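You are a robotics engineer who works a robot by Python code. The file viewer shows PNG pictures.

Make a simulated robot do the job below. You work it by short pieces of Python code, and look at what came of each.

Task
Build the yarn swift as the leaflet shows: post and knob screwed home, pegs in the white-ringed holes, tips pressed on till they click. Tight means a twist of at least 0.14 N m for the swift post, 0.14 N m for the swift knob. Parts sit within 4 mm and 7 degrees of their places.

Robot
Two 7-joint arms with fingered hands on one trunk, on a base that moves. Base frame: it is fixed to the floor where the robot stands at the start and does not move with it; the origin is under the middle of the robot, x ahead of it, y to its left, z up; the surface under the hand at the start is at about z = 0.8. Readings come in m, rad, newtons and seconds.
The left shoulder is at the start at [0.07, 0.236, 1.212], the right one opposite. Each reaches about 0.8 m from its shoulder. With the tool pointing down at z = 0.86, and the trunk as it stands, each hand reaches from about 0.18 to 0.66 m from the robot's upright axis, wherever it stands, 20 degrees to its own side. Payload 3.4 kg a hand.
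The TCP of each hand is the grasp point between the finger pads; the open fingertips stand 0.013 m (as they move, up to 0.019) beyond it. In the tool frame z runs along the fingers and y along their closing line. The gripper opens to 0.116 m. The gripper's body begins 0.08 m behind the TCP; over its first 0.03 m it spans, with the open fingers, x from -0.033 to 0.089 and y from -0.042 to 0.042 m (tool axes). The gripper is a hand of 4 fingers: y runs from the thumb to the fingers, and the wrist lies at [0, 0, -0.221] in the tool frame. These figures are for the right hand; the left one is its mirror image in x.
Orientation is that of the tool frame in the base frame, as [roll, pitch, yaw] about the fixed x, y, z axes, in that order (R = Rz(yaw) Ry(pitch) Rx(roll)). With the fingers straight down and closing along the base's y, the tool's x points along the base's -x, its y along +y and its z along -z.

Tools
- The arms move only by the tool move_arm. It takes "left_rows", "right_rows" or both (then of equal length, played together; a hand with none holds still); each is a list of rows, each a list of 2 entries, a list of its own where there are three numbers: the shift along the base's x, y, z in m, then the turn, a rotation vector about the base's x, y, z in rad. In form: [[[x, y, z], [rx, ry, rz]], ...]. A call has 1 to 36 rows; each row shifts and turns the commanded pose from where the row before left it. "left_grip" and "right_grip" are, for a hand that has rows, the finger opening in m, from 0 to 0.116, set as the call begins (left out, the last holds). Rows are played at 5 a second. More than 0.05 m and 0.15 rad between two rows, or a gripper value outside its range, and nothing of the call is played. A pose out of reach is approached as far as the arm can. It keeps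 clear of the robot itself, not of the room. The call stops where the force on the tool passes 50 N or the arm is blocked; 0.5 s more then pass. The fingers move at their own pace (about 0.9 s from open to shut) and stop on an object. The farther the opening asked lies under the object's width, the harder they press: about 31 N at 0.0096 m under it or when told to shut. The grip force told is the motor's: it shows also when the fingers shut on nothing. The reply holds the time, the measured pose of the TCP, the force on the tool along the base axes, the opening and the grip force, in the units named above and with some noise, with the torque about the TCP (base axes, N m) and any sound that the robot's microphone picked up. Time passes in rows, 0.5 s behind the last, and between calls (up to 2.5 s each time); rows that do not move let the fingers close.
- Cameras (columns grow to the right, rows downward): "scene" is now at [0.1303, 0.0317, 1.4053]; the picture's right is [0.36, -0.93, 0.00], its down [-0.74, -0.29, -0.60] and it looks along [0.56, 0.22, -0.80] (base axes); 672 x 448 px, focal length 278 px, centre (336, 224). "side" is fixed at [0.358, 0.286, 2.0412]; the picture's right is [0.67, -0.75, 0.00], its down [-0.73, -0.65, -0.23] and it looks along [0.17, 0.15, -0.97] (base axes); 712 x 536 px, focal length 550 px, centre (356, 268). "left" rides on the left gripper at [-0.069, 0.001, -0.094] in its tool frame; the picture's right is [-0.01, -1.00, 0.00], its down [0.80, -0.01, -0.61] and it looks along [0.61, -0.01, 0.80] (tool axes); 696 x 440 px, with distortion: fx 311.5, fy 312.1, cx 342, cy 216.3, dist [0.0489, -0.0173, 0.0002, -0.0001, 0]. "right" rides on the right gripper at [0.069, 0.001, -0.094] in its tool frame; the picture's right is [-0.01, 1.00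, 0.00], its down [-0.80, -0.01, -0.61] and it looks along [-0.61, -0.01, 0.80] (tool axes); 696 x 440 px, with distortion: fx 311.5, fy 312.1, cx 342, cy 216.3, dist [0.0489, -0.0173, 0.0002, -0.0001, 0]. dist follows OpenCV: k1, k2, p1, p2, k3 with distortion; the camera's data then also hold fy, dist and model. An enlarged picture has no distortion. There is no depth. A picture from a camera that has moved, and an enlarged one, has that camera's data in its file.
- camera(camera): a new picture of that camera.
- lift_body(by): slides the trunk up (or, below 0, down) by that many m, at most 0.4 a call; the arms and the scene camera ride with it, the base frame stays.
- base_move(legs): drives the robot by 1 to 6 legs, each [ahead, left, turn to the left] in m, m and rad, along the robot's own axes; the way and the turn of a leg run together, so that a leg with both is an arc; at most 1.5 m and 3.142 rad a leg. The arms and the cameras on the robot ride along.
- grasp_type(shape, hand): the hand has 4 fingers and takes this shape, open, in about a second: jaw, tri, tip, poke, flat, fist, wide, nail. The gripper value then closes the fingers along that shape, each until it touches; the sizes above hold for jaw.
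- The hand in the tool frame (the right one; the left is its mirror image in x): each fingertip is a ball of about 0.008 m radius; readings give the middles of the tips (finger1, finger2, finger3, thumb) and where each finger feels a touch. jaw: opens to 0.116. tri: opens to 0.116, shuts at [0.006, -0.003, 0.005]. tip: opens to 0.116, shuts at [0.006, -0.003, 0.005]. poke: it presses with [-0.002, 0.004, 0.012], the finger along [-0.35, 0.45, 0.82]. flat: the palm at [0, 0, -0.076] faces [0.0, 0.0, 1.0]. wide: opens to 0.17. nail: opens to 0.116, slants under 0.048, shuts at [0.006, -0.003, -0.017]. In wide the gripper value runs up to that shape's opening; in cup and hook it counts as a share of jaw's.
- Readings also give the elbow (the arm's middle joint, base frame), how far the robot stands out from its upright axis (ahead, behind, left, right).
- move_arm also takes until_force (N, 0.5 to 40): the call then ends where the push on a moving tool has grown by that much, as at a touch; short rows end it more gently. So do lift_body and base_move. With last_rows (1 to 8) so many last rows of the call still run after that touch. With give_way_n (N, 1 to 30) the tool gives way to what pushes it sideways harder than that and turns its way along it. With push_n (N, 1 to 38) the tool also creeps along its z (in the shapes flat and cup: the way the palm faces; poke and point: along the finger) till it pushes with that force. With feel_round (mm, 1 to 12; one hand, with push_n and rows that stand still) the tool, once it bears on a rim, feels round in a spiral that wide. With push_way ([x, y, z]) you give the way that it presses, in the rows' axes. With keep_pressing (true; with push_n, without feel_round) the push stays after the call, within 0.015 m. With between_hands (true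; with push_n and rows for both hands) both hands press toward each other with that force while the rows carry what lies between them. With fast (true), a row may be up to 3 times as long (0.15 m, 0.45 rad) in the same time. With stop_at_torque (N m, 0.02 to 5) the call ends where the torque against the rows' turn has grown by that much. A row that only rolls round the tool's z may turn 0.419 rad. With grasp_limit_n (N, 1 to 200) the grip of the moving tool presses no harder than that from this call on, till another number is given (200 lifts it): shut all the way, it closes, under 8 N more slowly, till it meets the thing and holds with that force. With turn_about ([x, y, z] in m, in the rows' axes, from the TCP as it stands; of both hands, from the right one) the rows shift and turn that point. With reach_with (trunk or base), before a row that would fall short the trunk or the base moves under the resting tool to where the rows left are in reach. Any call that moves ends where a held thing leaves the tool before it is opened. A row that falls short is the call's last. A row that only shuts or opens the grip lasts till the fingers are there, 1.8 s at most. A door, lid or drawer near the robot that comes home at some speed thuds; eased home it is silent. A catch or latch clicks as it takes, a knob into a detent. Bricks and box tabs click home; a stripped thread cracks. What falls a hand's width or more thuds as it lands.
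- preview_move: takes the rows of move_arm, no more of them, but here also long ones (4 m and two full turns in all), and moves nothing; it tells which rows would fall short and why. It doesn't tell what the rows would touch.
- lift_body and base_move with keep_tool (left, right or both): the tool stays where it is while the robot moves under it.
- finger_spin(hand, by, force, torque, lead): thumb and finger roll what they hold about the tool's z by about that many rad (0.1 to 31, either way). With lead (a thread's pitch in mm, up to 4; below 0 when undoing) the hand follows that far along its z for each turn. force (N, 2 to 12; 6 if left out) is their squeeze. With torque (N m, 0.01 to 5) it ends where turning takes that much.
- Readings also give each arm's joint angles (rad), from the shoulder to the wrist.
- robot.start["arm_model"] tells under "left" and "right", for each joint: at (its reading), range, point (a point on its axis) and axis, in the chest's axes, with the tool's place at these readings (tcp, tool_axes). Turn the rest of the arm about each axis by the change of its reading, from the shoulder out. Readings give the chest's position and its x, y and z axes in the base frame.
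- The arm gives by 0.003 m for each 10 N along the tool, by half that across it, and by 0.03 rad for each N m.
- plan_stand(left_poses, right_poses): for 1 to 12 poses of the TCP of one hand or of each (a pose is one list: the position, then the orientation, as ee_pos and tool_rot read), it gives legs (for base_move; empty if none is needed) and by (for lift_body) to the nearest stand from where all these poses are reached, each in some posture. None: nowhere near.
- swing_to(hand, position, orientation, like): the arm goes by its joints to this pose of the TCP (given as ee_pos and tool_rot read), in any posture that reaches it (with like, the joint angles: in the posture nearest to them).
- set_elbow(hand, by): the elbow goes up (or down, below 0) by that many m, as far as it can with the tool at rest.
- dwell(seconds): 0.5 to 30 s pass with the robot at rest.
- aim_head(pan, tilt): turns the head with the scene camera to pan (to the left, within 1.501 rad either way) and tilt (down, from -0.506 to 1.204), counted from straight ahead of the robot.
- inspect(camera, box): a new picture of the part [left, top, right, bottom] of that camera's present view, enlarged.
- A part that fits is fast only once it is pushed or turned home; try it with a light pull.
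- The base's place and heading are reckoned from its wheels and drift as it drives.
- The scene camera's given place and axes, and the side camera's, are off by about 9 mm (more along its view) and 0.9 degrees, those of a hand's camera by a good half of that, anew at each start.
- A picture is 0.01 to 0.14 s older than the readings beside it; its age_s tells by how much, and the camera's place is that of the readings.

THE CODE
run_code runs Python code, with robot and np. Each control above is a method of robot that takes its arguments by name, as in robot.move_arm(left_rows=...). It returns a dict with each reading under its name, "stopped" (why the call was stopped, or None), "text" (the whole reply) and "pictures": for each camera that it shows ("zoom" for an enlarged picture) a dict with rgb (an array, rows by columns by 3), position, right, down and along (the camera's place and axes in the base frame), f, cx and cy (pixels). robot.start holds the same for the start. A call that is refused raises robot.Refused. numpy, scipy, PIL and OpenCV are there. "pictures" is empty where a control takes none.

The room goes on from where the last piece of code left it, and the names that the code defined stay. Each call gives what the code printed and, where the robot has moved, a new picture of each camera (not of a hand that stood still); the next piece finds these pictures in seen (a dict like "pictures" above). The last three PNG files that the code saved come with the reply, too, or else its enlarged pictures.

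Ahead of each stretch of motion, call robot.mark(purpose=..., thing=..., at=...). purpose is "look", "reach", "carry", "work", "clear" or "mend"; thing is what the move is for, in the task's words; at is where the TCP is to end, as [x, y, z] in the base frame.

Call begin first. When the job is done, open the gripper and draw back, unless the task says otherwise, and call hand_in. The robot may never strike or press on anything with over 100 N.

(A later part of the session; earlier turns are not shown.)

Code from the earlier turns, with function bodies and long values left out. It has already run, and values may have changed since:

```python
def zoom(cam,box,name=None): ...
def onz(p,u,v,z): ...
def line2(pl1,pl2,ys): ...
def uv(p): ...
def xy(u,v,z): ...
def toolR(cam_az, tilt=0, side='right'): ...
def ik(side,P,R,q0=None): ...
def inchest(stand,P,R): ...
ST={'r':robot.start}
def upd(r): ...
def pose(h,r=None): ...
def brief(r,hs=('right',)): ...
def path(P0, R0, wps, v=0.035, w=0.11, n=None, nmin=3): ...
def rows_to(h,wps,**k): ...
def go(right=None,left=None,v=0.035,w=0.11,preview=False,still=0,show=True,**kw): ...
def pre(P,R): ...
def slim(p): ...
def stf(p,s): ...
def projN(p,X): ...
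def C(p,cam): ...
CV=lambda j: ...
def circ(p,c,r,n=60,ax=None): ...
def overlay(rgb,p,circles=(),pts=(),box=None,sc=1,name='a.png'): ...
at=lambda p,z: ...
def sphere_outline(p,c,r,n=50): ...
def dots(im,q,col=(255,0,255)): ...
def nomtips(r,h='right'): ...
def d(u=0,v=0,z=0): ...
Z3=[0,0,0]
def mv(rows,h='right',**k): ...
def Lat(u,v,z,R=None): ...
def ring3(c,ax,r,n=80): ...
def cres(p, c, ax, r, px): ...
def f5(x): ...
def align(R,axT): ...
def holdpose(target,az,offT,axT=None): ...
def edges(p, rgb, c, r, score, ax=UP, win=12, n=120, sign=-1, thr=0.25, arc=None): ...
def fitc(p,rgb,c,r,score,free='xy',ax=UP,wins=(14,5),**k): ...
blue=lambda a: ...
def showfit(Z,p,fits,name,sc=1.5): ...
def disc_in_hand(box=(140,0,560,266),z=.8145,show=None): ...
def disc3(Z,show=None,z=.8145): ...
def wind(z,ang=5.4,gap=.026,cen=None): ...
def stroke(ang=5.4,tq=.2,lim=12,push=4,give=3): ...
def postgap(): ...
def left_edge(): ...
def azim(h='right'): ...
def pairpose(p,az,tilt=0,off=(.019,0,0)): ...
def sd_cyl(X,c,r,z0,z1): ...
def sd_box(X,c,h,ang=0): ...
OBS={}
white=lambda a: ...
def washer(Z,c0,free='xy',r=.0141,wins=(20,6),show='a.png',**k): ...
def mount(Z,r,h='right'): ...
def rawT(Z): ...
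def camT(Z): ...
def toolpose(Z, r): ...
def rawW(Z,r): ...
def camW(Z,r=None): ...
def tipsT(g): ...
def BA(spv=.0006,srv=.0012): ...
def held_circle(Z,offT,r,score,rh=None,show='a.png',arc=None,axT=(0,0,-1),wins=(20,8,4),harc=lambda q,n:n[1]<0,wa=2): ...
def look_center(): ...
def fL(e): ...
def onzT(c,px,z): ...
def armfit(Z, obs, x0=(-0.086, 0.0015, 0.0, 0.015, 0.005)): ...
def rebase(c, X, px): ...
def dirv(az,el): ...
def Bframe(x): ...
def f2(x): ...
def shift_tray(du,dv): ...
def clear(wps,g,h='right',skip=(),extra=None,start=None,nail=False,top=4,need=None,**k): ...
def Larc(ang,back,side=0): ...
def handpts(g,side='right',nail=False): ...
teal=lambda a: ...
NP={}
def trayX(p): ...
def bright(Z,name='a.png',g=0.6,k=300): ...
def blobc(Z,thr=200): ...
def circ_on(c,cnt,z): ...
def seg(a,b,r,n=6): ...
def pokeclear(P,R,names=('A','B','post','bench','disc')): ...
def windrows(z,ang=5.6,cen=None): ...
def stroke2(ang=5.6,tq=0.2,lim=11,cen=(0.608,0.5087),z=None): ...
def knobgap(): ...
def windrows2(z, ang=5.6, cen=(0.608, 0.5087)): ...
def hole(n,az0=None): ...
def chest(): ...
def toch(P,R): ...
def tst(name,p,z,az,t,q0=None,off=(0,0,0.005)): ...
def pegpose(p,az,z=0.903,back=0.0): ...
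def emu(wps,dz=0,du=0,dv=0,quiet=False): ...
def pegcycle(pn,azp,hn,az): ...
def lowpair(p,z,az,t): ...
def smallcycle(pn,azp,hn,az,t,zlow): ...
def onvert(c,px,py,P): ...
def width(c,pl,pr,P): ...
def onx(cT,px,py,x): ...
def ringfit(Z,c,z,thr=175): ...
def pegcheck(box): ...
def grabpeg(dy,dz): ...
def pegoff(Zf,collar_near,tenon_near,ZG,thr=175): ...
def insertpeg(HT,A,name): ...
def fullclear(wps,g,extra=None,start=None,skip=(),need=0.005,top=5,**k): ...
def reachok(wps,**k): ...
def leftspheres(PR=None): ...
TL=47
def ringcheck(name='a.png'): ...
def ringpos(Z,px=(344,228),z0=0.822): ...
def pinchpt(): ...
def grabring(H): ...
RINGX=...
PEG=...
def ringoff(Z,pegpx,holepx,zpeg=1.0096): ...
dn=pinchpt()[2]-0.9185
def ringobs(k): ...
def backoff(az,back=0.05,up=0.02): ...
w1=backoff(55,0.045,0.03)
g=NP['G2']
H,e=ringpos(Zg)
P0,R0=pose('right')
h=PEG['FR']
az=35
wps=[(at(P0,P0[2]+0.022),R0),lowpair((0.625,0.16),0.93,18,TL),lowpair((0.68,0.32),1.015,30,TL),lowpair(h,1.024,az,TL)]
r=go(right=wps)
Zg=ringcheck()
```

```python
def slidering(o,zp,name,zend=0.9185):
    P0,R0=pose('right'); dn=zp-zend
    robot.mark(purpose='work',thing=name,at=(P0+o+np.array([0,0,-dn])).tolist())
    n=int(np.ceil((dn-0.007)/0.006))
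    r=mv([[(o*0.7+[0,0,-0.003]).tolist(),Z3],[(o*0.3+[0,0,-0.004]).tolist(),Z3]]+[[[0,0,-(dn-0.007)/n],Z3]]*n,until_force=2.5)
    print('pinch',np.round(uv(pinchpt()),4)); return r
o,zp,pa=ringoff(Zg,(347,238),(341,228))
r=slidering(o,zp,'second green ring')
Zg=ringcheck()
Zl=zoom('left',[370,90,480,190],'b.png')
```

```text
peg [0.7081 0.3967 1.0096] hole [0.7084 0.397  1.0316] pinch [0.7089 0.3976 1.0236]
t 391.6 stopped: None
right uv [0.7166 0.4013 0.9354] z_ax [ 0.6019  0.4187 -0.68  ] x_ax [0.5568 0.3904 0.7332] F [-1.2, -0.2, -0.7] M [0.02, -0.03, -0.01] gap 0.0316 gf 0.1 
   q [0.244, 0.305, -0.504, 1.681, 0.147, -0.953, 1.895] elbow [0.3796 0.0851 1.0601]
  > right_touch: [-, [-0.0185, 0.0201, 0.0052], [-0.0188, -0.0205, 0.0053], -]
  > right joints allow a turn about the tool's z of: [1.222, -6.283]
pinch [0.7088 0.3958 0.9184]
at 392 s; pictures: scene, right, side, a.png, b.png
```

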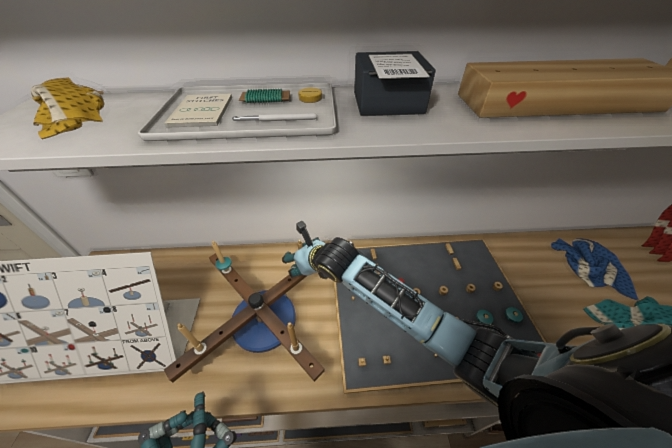

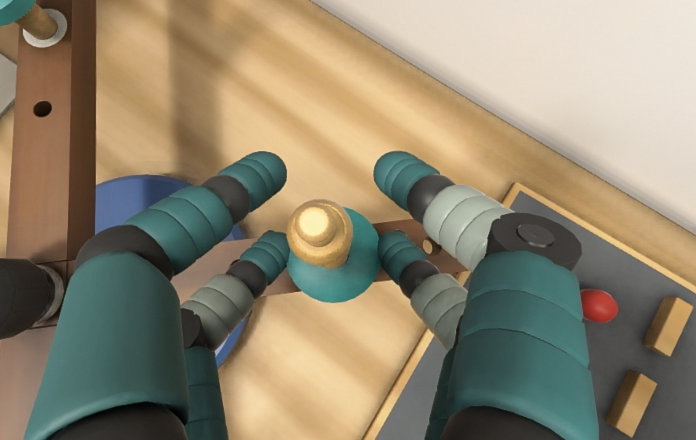

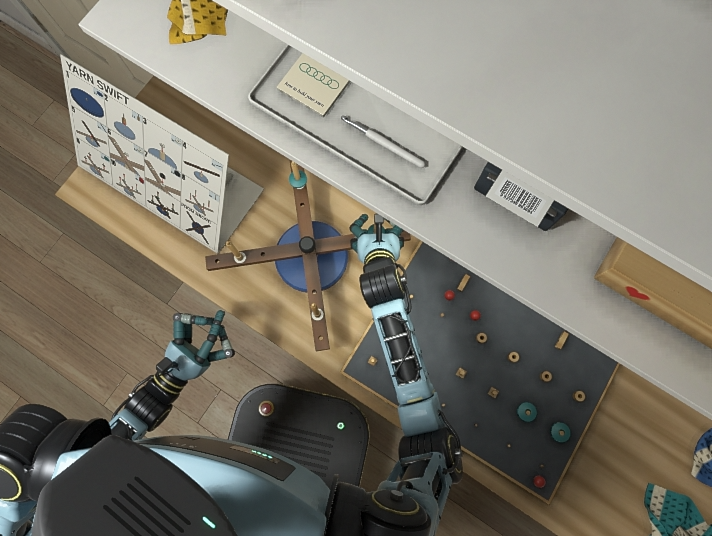

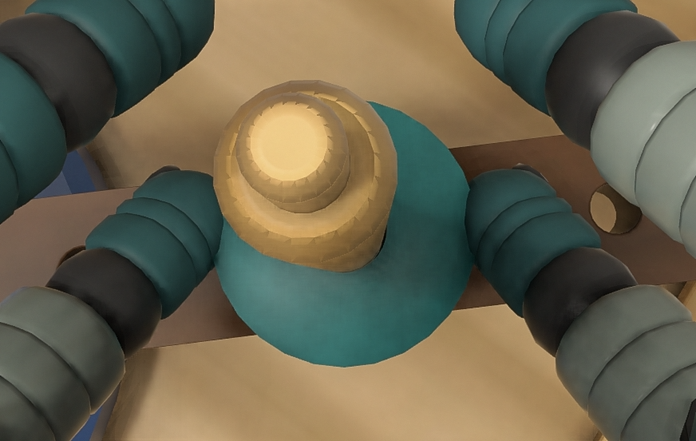

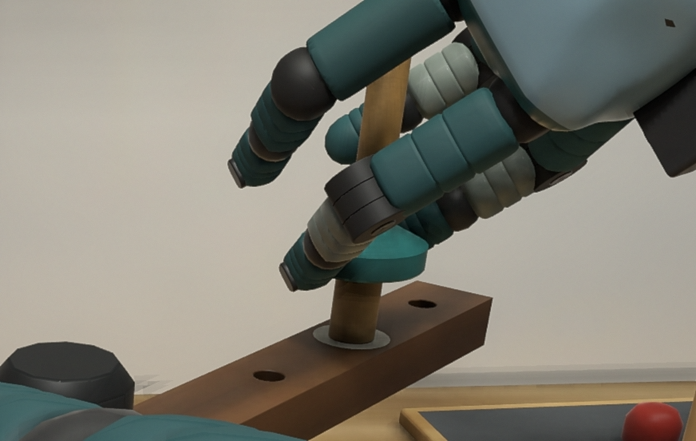

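```python
Zt1=zoom('right',[570,275,630,335],'c.png'); rT1=ST['r']
w1=backoff(35,0.05,0.015)
robot.mark(purpose='clear',thing='second green ring',at=w1[0].tolist())
r=mv([[Z3,Z3]],right_grip=0.054)
ringobs('FR'); g=(0.5712,-0.0795)
wps=[w1,lowpair((0.625,0.20),0.925,20,TL),lowpair(g,0.865,-3,TL),lowpair(g,0.8205,-5,TL)]
fullclear(wps,0.054,need=0.003)
assert reachok(wps)
robot.mark(purpose='reach',thing='third green ring',at=wps[-1][0].tolist())
r=go(right=wps)
Zg=ringcheck(); H,e=ringpos(Zg); print(np.round(uv(H),4),e,np.round(uv(pinchpt()),4))
Zl=zoom('left',[370,90,480,190],'b.png')
```

```text
t 393.7 stopped: None
right uv [0.7165 0.4014 0.9354] z_ax [ 0.6019  0.4187 -0.68  ] x_ax [0.5568 0.3904 0.7332] F [-0.3, 0.0, -0.1] M [0.02, 0.02, 0.02] gap 0.0534 gf 0.0 
   q [0.246, 0.305, -0.506, 1.681, 0.147, -0.951, 1.895] elbow [0.3796 0.0851 1.0601]
  > left_mean force: [-0.06, -0.1, -0.12]
  > right_mean force: [0.03, -0.02, -0.19]
  > right joints allow a turn about the tool's z of: [1.222, -6.283]
19 rows; reach 0.296-0.426 [('G3', 5, 'tip', 19), ('tray', 6, 'tip', 19), ('rFR', 6, 'tip', 1), ('G4', 12, 'finger', 19), ('bench', 13, 'tip', 19)]
every row is in reach
t 398.2 stopped: None
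right uv [ 0.5799 -0.0807  0.8371] z_ax [ 0.7285 -0.0545 -0.6829] x_ax [ 0.6802 -0.0618  0.7305] F [0.4, -0.3, 0.8] M [0.02, 0.0, 0.02] gap 0.0538 gf 0.2 
   q [-0.878, 0.391, 0.468, 1.833, 0.463, -0.346, 1.834] elbow [ 0.1506 -0.0524  1.1314]
  > right joints allow a turn about the tool's z of: [2.269, -6.283]
[ 0.5719 -0.079   0.8219] 0.21299034374560735 [ 0.5702 -0.0797  0.8201]
at 398 s; pictures: scene, right, side, c.png, a.png, b.png
```

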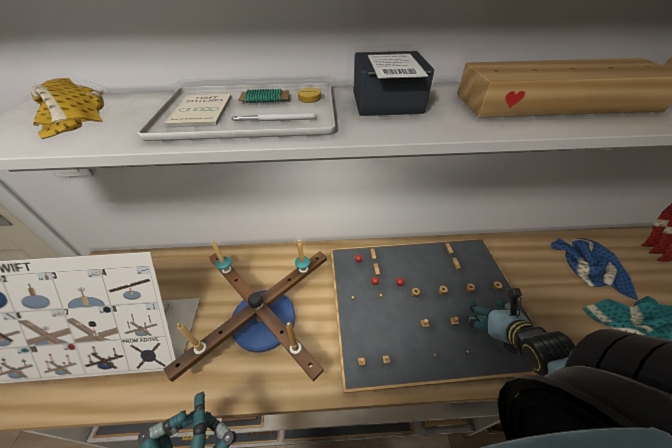

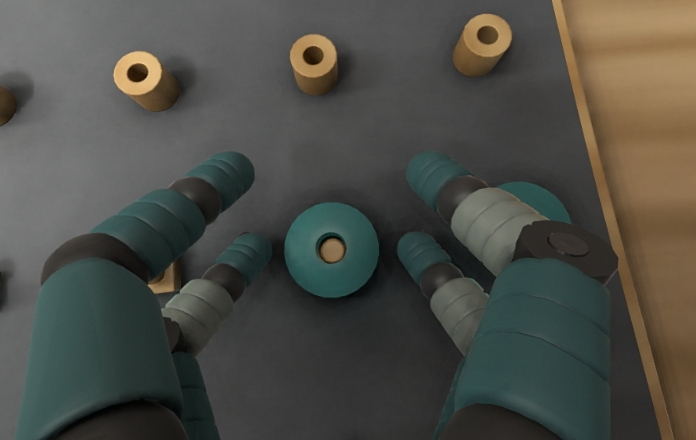

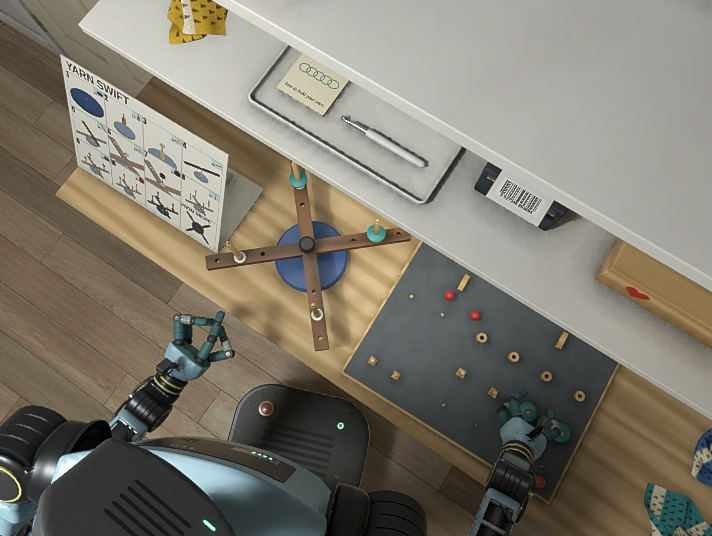

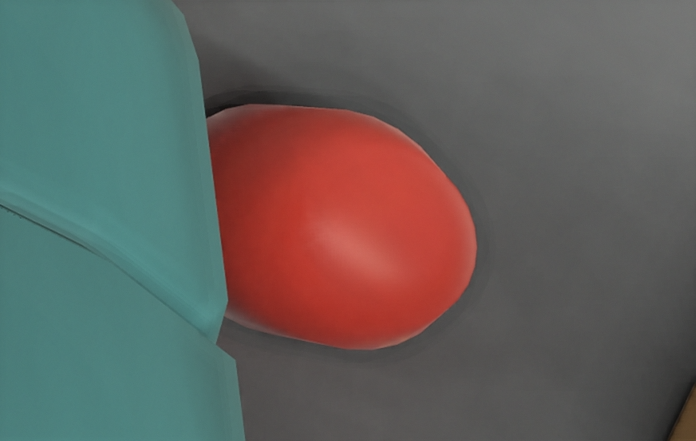

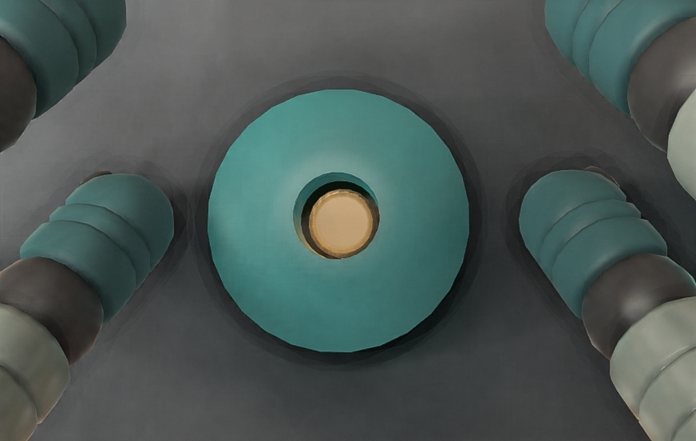

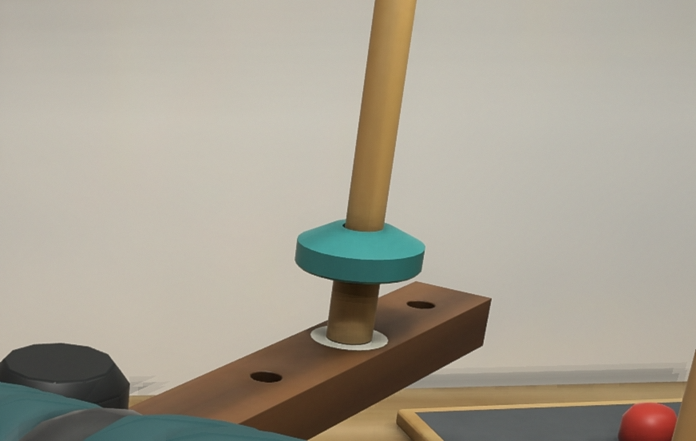

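```python
r=grabring(H)
assert r.get('right_touch') is not None
OBS.pop('G3',None)
P0,R0=pose('right'); h=PEG['NL']
for az in (70,85,100,110):
    wps=[(at(P0,P0[2]+0.022),R0),lowpair((0.60,0.15),0.925,25,TL),lowpair((0.60,0.42),1.015,az-25,TL),lowpair((0.545,0.56),1.03,az-6,TL),lowpair(h,1.025,az,TL)]
    fullclear(wps[1:],0.031,RINGX,start=wps[0],need=None)
    fullclear([lowpair(h,0.919,az,TL),lowpair(h-0.05*np.array([np.cos(np.radians(az)),np.sin(np.radians(az))]),0.96,az,TL)],0.054,None,start=wps[-1],need=None,top=6)
    reachok(wps+[lowpair(h,0.919,az,TL)])
```

```text
t 399.6 stopped: None
right uv [ 0.5819 -0.0787  0.8354] z_ax [ 0.7262 -0.0573 -0.6851] x_ax [ 0.6823 -0.062   0.7284] F [0.5, 0.4, 0.1] M [-0.01, 0.0, 0.0] gap 0.0538 gf 0.1 
   q [-0.866, 0.389, 0.463, 1.824, 0.457, -0.347, 1.831] elbow [ 0.1512 -0.0541  1.1294]
  > right joints allow a turn about the tool's z of: [2.269, -6.283]
t 401.1 stopped: None
right uv [ 0.582  -0.0786  0.8357] z_ax [ 0.7277 -0.056  -0.6837] x_ax [ 0.681  -0.0605  0.7298] F [-0.7, 0.4, -0.4] M [-0.01, 0.01, 0.0] gap 0.0301 gf 0.1 
   q [-0.866, 0.389, 0.463, 1.824, 0.457, -0.347, 1.831] elbow [ 0.1512 -0.0541  1.1294]
  > left_mean force: [0.01, 0.03, -0.09]
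  > right_mean force: [0.04, -0.18, -0.09]
  > right_touch: [-, [-0.018, 0.0198, 0.0064], [-0.019, -0.0191, 0.0051], -]
  > right joints allow a turn about the tool's z of: [2.269, -6.283]
[[0.0189, 0.0192, 0.0024], [-0.0192, 0.0259, 0.0051], [-0.0199, -0.0264, 0.004], [0.0195, -0.0211, 0.0041]]
24 rows; reach 0.278-0.424 [('pinG3', 9, 'held', 1), ('pNL', 10, 'held', 23), ('pinG2', 25, 'tip', 3), ('tray', 27, 'tip', 1), ('bench', 34, 'tip', 1)]
7 rows; reach 0.401-0.464 [('pNL', 21, 'tip', 1), ('A', 23, 'tip', 4), ('LEFT', 23, 'knuckle', 7), ('pNR', 43, 'forearm', 4), ('leaf6', 57, 'tip', 4), ('leaf7', 59, 'tip', 4)]
every row is in reach
24 rows; reach 0.282-0.435 [('pinG3', 9, 'held', 1), ('pNL', 10, 'held', 23), ('pinG2', 25, 'tip', 3), ('tray', 27, 'tip', 1), ('bench', 34, 'tip', 1)]
7 rows; reach 0.417-0.474 [('pNL', 21, 'tip', 1), ('A', 23, 'tip', 4), ('pNR', 27, 'box', 7), ('LEFT', 37, 'knuckle', 7), ('leaf6', 48, 'tip', 4), ('leaf7', 52, 'tip', 4)]
every row is in reach
24 rows; reach 0.286-0.458 [('pinG3', 9, 'held', 1), ('pNL', 10, 'held', 23), ('pinG2', 25, 'tip', 3), ('tray', 27, 'tip', 1), ('bench', 34, 'tip', 1)]
7 rows; reach 0.449-0.496 [('pNL', 21, 'tip', 1), ('A', 25, 'tip', 4), ('pNR', 30, 'forearm', 4), ('leaf6', 42, 'tip', 4), ('leaf5', 46, 'tip', 4), ('leaf7', 48, 'tip', 4)]
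every row is in reach
25 rows; reach 0.288-0.479 [('pinG3', 9, 'held', 1), ('pNL', 10, 'held', 24), ('pinG2', 25, 'tip', 2), ('tray', 27, 'tip', 1), ('bench', 34, 'tip', 1)]
7 rows; reach 0.476-0.515 [('pNL', 21, 'tip', 1), ('A', 26, 'tip', 4), ('pNR', 35, 'forearm', 4), ('leaf6', 41, 'tip', 4), ('leaf5', 43, 'tip', 4), ('leaf7', 46, 'finger', 4)]
every row is in reach
at 401 s; pictures: scene, right, side
```

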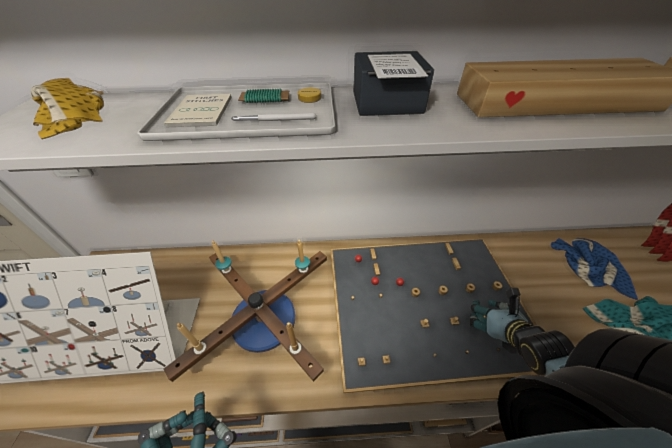

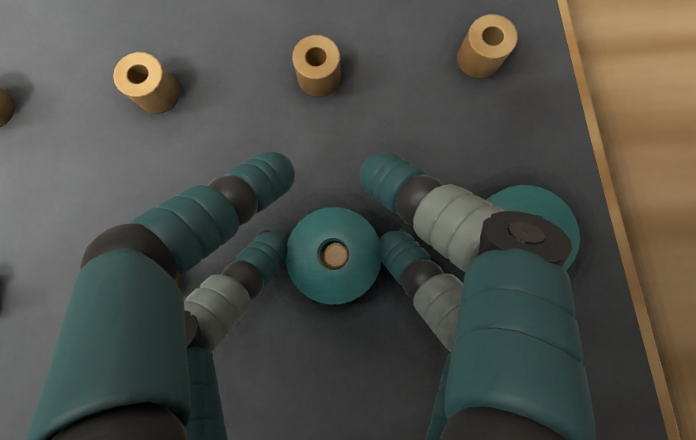

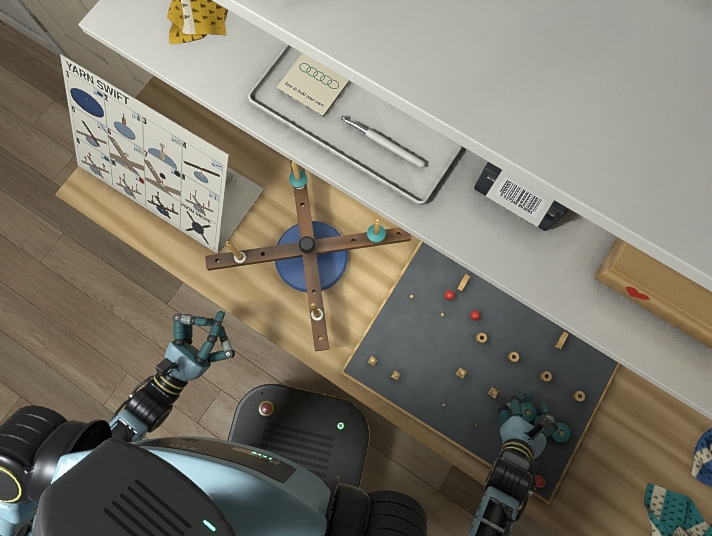

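```python
az=78
wps=[(at(P0,P0[2]+0.022),R0),lowpair((0.605,0.15),0.925,25,TL),lowpair((0.605,0.42),1.012,56,TL),lowpair((0.55,0.56),1.03,73,TL),lowpair(h,1.026,az,TL)]
fullclear(wps[1:],0.031,RINGX,start=wps[0])
assert reachok(wps+[lowpair(h,0.919,az,TL)])
robot.mark(purpose='carry',thing='third green ring',at=lowpair(h,0.919,az,TL)[0].tolist())
r=go(right=wps)
Zg=ringcheck()
Zl=zoom('left',[150,30,290,160],'b.png')
```

```text
24 rows; reach 0.286-0.428 [('pinG3', 9, 'held', 1), ('pNL', 11, 'held', 23), ('pinG2', 25, 'tip', 3), ('tray', 27, 'tip', 1), ('bench', 34, 'tip', 1)]
every row is in reach
t 407.8 stopped: None
right uv [0.5108 0.6301 1.0431] z_ax [ 0.1543  0.7133 -0.6837] x_ax [0.1394 0.6693 0.7298] F [1.4, 0.1, -0.1] M [-0.02, -0.02, 0.02] gap 0.0306 gf 0.1 
   q [0.494, -0.038, -0.853, 1.709, 0.4, -1.223, 1.546] elbow [0.3985 0.1977 1.0799]
  > right_touch: [-, [-0.0184, 0.0205, 0.0047], [-0.0192, -0.0184, 0.0055], -]
  > right joints allow a turn about the tool's z of: [0.349, -6.283]
at 408 s; pictures: scene, right, side, a.png, b.png
```

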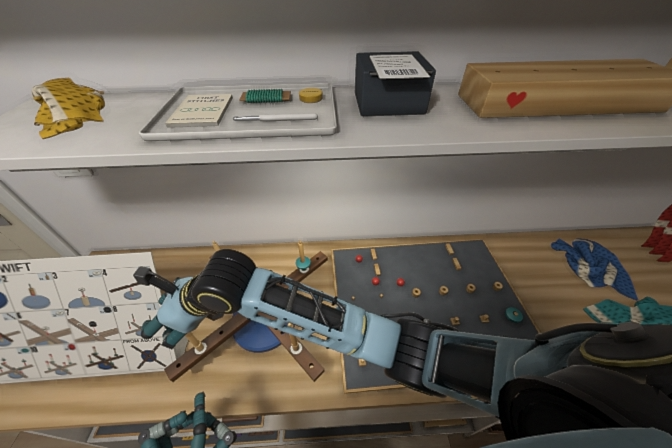

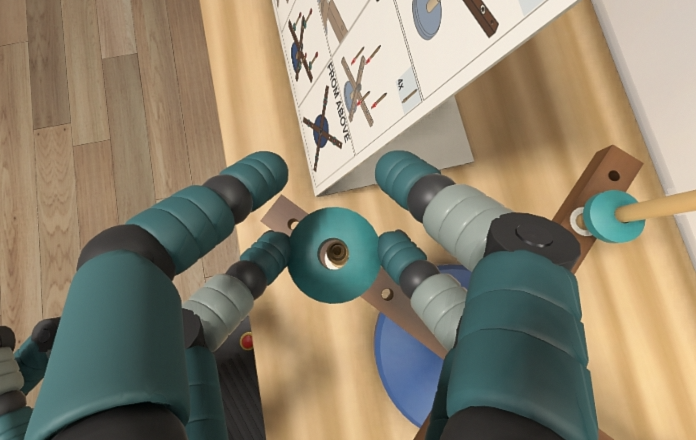

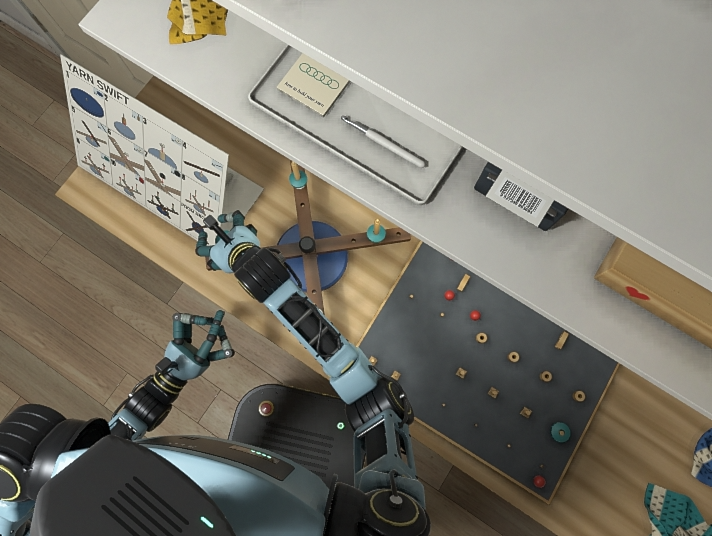

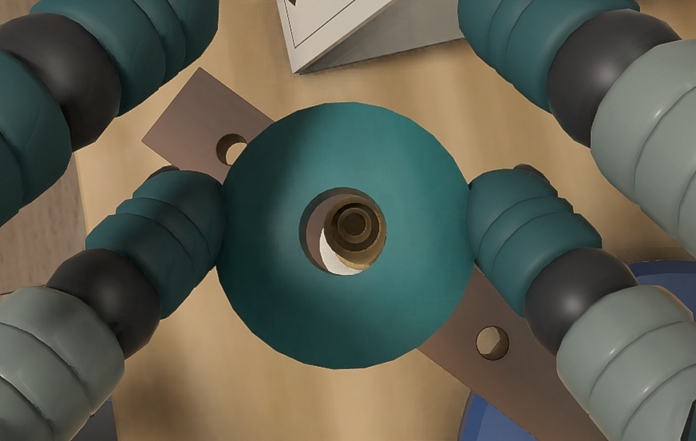

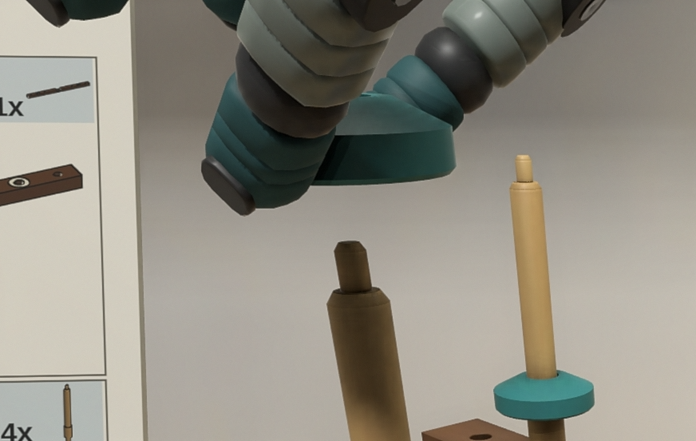

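```python
o,zp,pa=ringoff(Zg,(354,221),(343,231),1.011)
r=slidering(o,zp,'third green ring',0.920)
Zg=ringcheck()
Zl=zoom('left',[170,130,310,270],'b.png')
Zs=zoom('scene',[160,310,235,375],'c.png')
```

```text
peg [0.51   0.6222 1.011 ] hole [0.5084 0.6197 1.0342] pinch [0.5089 0.6206 1.0262]
t 412.7 stopped: None
right uv [0.5116 0.6317 0.9364] z_ax [ 0.1543  0.7133 -0.6837] x_ax [0.1394 0.6693 0.7298] F [0.0, 0.5, 0.0] M [-0.01, -0.01, 0.03] gap 0.0306 gf 0.1 
   q [0.403, -0.012, -0.908, 1.477, 0.384, -0.916, 1.464] elbow [0.3795 0.1851 1.0647]
  > right_touch: [-, [-0.018, 0.0188, 0.0056], [-0.0186, -0.02, 0.0051], -]
  > right joints allow a turn about the tool's z of: [0.349, -6.283]
pinch [0.5096 0.6222 0.9195]
at 413 s; pictures: scene, right, side, a.png, b.png, c.png
```

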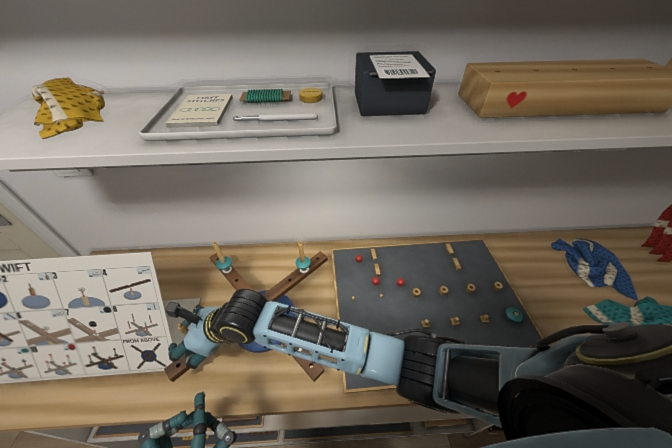

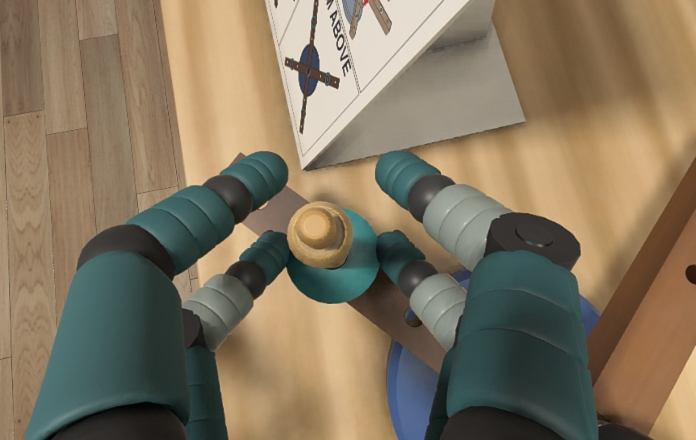

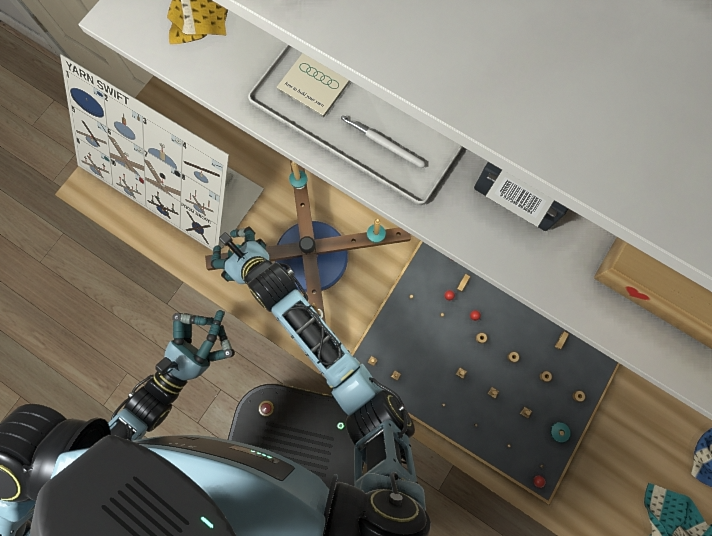

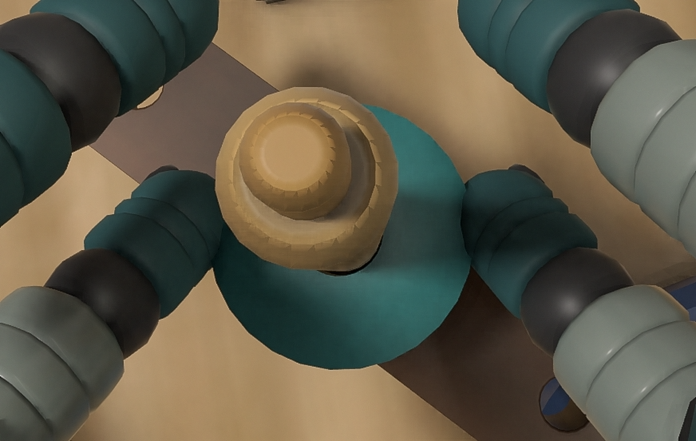

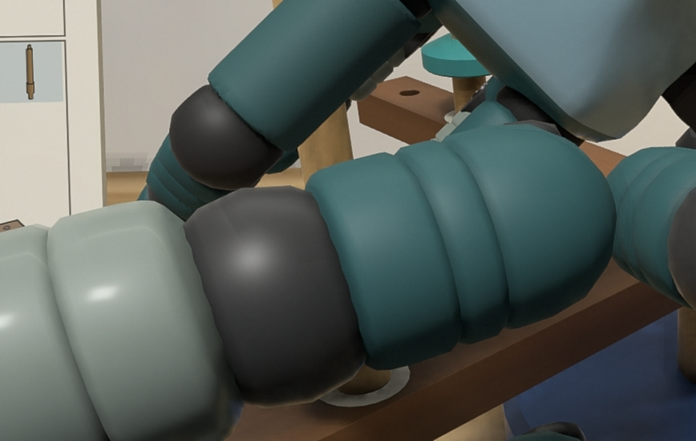

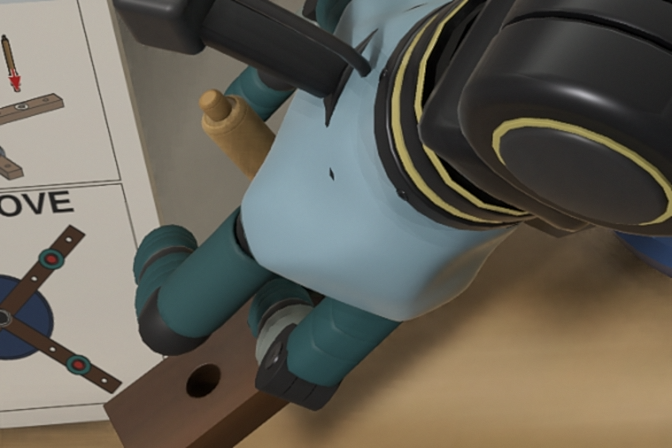

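```python
Za=zoom('side',[540,410,585,455],'c.png'); g=uv(onz(C(Za,'side'),337,266,0.822))+np.array([0.0007,-0.0007,0]); print(g)
w1=backoff(78,0.03,0.06)
robot.mark(purpose='clear',thing='third green ring',at=w1[0].tolist())
r=mv([[Z3,Z3]],right_grip=0.054)
PEG['NL']=np.array([0.5096,0.621]); OBS['pNL']=('c',tuple(PEG['NL']),0.006,0.88,1.011); ringobs('NL')
wps=[w1,lowpair((0.555,0.52),1.03,72,TL),lowpair((0.61,0.38),1.005,56,TL),lowpair((0.61,0.10),0.92,20,TL),lowpair(g,0.865,-8,TL),lowpair(g,0.8205,-10,TL)]
fullclear(wps,0.054,need=0.003,top=7)
assert reachok(wps)
robot.mark(purpose='reach',thing='fourth green ring',at=wps[-1][0].tolist())
r=go(right=wps)
Zg=ringcheck(); H,e=ringpos(Zg); print(np.round(uv(H),4),e,np.round(uv(pinchpt()),4))
Zs=zoom('scene',[160,310,235,375],'b.png')
```

```text
[ 0.5735 -0.1582  0.822 ]
t 415.0 stopped: None
right uv [0.5118 0.6318 0.9365] z_ax [ 0.1543  0.7133 -0.6837] x_ax [0.1394 0.6693 0.7298] F [0.0, 0.3, -0.8] M [-0.02, -0.02, 0.0] gap 0.0535 gf 0.0 
   q [0.403, -0.012, -0.908, 1.475, 0.386, -0.916, 1.464] elbow [0.3795 0.1851 1.0647]
  > left_mean force: [-0.05, -0.09, -0.08]
  > right_mean force: [0.15, 0.05, 0.04]
  > right joints allow a turn about the tool's z of: [0.349, -6.283]
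29 rows; reach 0.290-0.466 [('tray', 6, 'tip', 29), ('G4', 6, 'tip', 29), ('rNL', 7, 'tip', 1), ('bench', 13, 'tip', 29), ('pinG3', 17, 'knuckle', 29), ('pNL', 18, 'tip', 4), ('pinG4', 22, 'tip', 29)]
every row is in reach
t 422.1 stopped: None
right uv [ 0.582  -0.162   0.8383] z_ax [ 0.7217 -0.1254 -0.6808] x_ax [ 0.6703 -0.1189  0.7325] F [0.0, 0.2, -0.8] M [-0.05, 0.01, -0.03] gap 0.0541 gf 0.1 
   q [-0.75, 0.307, 0.689, 1.658, 0.923, -0.435, 1.274] elbow [ 0.1614 -0.035   1.1097]
  > right joints allow a turn about the tool's z of: [3.665, -6.283]
[ 0.5738 -0.1587  0.8207] 0.1736929110100487 [ 0.5725 -0.1603  0.8213]
at 422 s; pictures: scene, right, side, c.png, a.png, b.png
```

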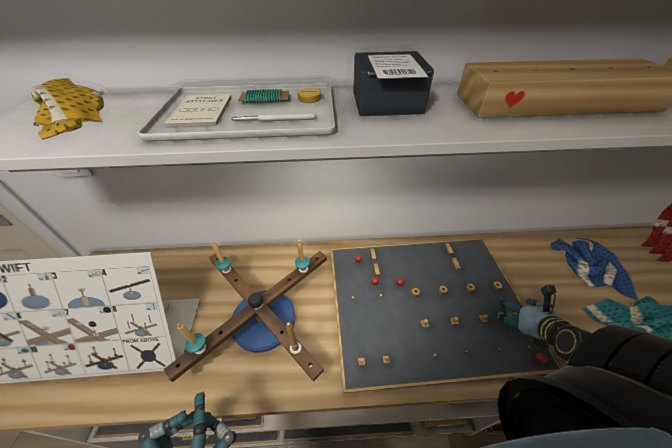

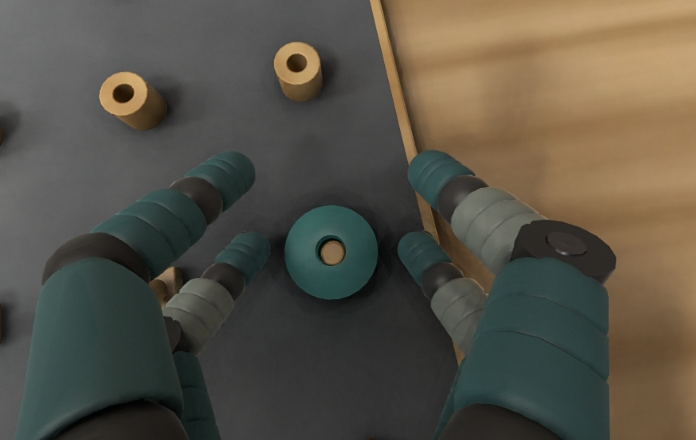

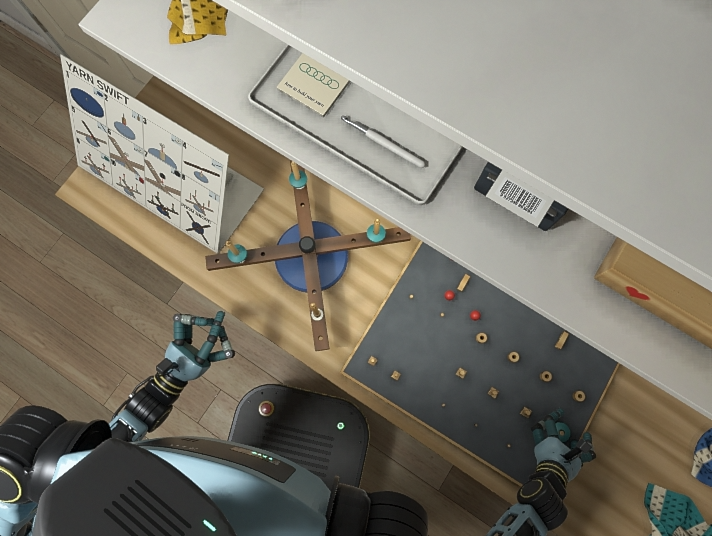

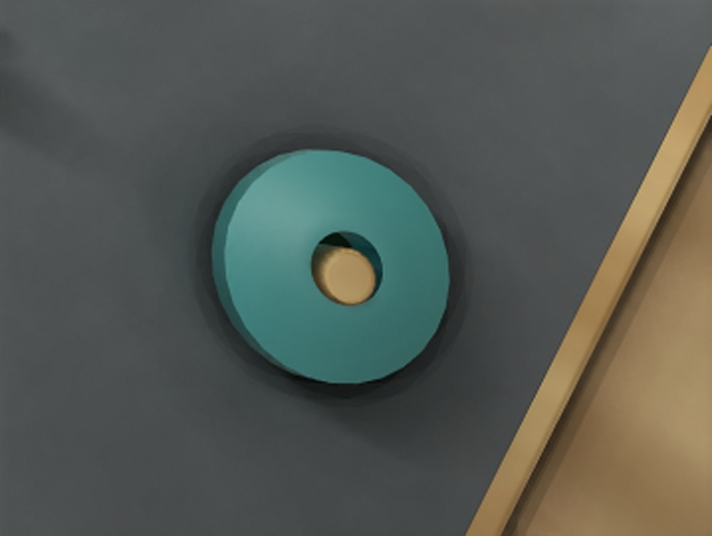

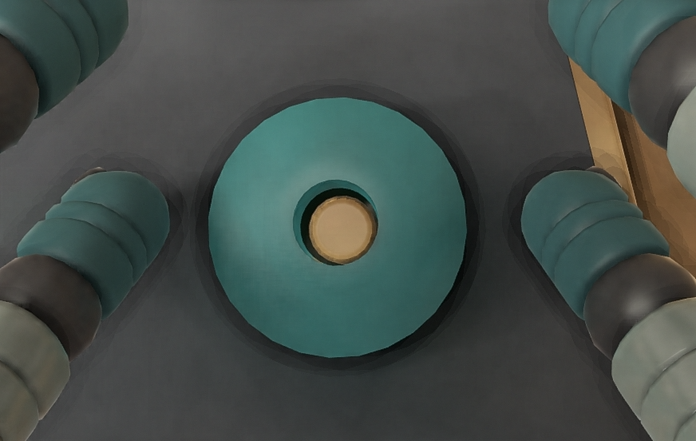

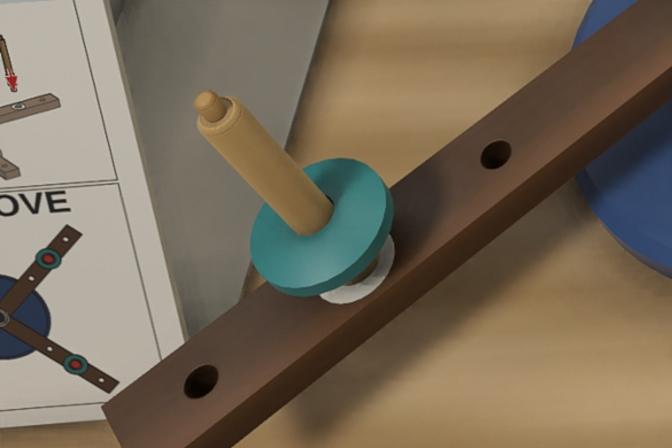

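```python
sh=H+np.array([0,0,-0.0033])-pinchpt()
r=mv([[sh.tolist(),Z3]],right_grip=0.047)
r=mv([[Z3,Z3]],right_grip=0.031,grasp_limit_n=10)
assert r.get('right_touch') is not None
OBS.pop('G4',None)
P0,R0=pose('right'); h=PEG['NR']
for az in (90,105):
    wps=[(at(P0,P0[2]+0.022),R0),lowpair((0.60,0.05),0.91,25,TL),lowpair((0.55,0.29),1.005,az-22,TL),lowpair(h,1.026,az,TL)]
    fullclear(wps[1:],0.031,RINGX,start=wps[0],need=None)
    fullclear([lowpair(h,0.919,az,TL)],0.054,None,start=wps[-1],need=None)
    reachok(wps+[lowpair(h,0.919,az,TL)])
```

```text
t 422.9 stopped: None
right uv [ 0.583  -0.1592  0.8349] z_ax [ 0.7217 -0.1254 -0.6808] x_ax [ 0.6703 -0.1189  0.7325] F [0.9, 0.9, 0.0] M [0.01, -0.01, -0.01] gap 0.0463 gf 0.1 
   q [-0.735, 0.305, 0.679, 1.644, 0.913, -0.429, 1.272] elbow [ 0.1646 -0.0299  1.1072]
  > right joints allow a turn about the tool's z of: [3.665, -6.283]
t 424.2 stopped: None
right uv [ 0.5831 -0.1593  0.8351] z_ax [ 0.7219 -0.124  -0.6808] x_ax [ 0.6705 -0.1176  0.7325] F [-0.2, -2.0, -0.8] M [0.01, -0.02, 0.04] gap 0.0315 gf 0.0 
   q [-0.735, 0.307, 0.679, 1.644, 0.915, -0.429, 1.272] elbow [ 0.1656 -0.0321  1.1085]
  > left_mean force: [0.03, 0.33, -0.24]
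  > right_mean force: [0.12, -0.21, 0.05]
  > right_touch: [-, [-0.0186, 0.0203, 0.0052], [-0.0186, -0.0192, 0.0041], -]
  > right joints allow a turn about the tool's z of: [3.665, -6.283]
20 rows; reach 0.264-0.417 [('pNR', 8, 'held', 19), ('pinG4', 9, 'held', 1), ('pinG3', 22, 'tip', 3), ('tray', 26, 'tip', 1), ('bench', 33, 'tip', 1)]
6 rows; reach 0.293-0.349 [('pNR', 21, 'tip', 2), ('B', 23, 'tip', 6), ('knob', 85, 'tip', 6), ('disc', 100, 'tip', 6), ('pin', 101, 'tip', 6)]
every row is in reach
22 rows; reach 0.291-0.416 [('pNR', 7, 'held', 21), ('pinG4', 9, 'held', 1), ('pinG3', 22, 'tip', 3), ('tray', 26, 'tip', 1), ('bench', 33, 'tip', 1)]
6 rows; reach 0.327-0.378 [('pNR', 21, 'tip', 2), ('B', 23, 'tip', 6), ('shelf', 83, 'housing', 1), ('knob', 85, 'finger', 6), ('disc', 98, 'tip', 6)]
every row is in reach
at 424 s; pictures: scene, right, side
```

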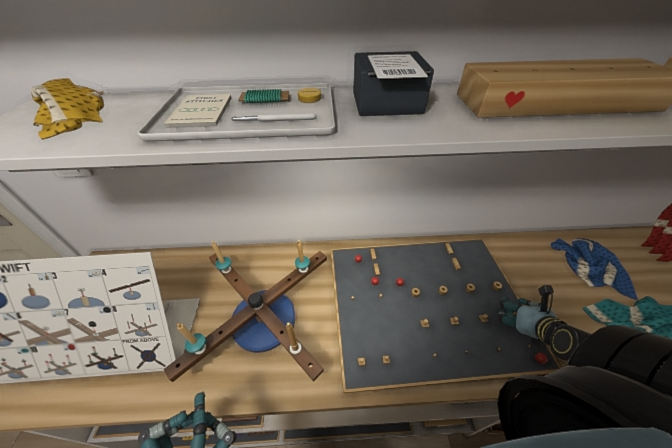

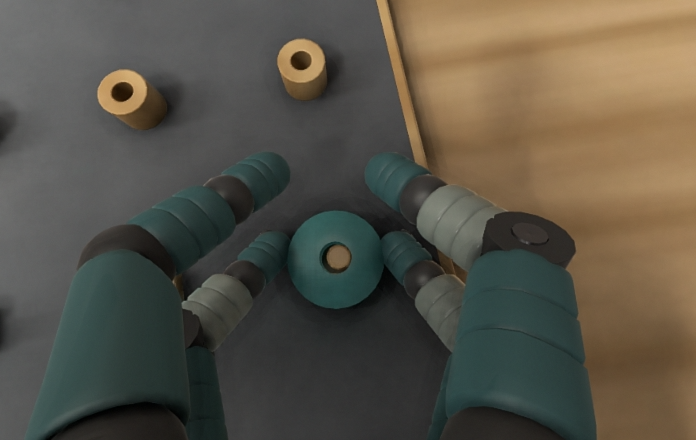

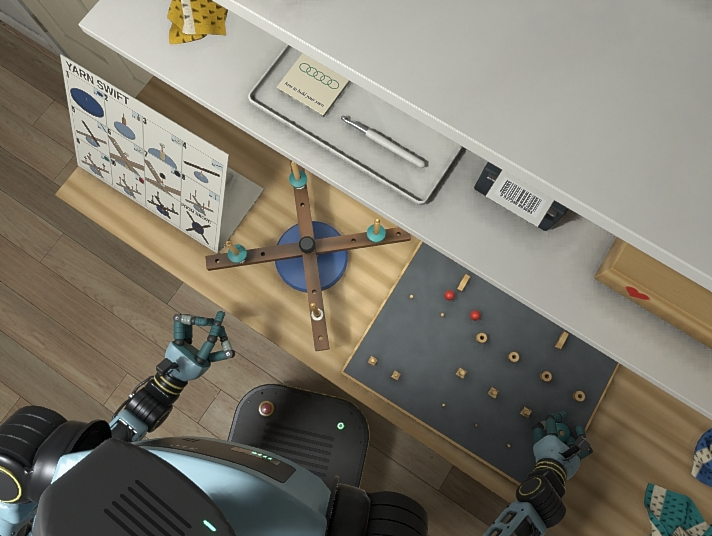

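```python
az=100
wps=[(at(P0,P0[2]+0.022),R0),lowpair((0.605,0.05),0.915,25,TL),lowpair((0.555,0.29),1.015,80,TL),lowpair(h+0.003*np.array([np.cos(np.radians(az)),np.sin(np.radians(az))]),1.028,az,TL)]
fullclear(wps[1:],0.031,RINGX,start=wps[0])
assert reachok(wps+[lowpair(h,0.919,az,TL)])
robot.mark(purpose='carry',thing='fourth green ring',at=lowpair(h,0.919,az,TL)[0].tolist())
r=go(right=wps)
Zg=ringcheck()
Zl=zoom('left',[470,30,610,160],'b.png')
```

```text
22 rows; reach 0.284-0.416 [('pinG4', 9, 'held', 1), ('pNR', 11, 'held', 21), ('pinG3', 23, 'tip', 3), ('tray', 26, 'tip', 1), ('bench', 33, 'tip', 1)]
every row is in reach
t 429.8 stopped: None
right uv [0.4964 0.4207 1.0454] z_ax [-0.1231  0.7228 -0.68  ] x_ax [-0.1175  0.6698  0.7332] F [-0.1, 0.1, -0.4] M [0.01, -0.01, -0.01] gap 0.0315 gf 0.0 
   q [0.262, 0.67, -0.56, 2.217, 1.166, -1.23, 1.058] elbow [ 0.4043 -0.0031  1.1006]
  > right_touch: [-, [-0.019, 0.0186, 0.0045], [-0.0193, -0.0189, 0.0037], -]
  > right joints allow a turn about the tool's z of: [2.269, -4.189]
at 430 s; pictures: scene, right, side, a.png, b.png
```

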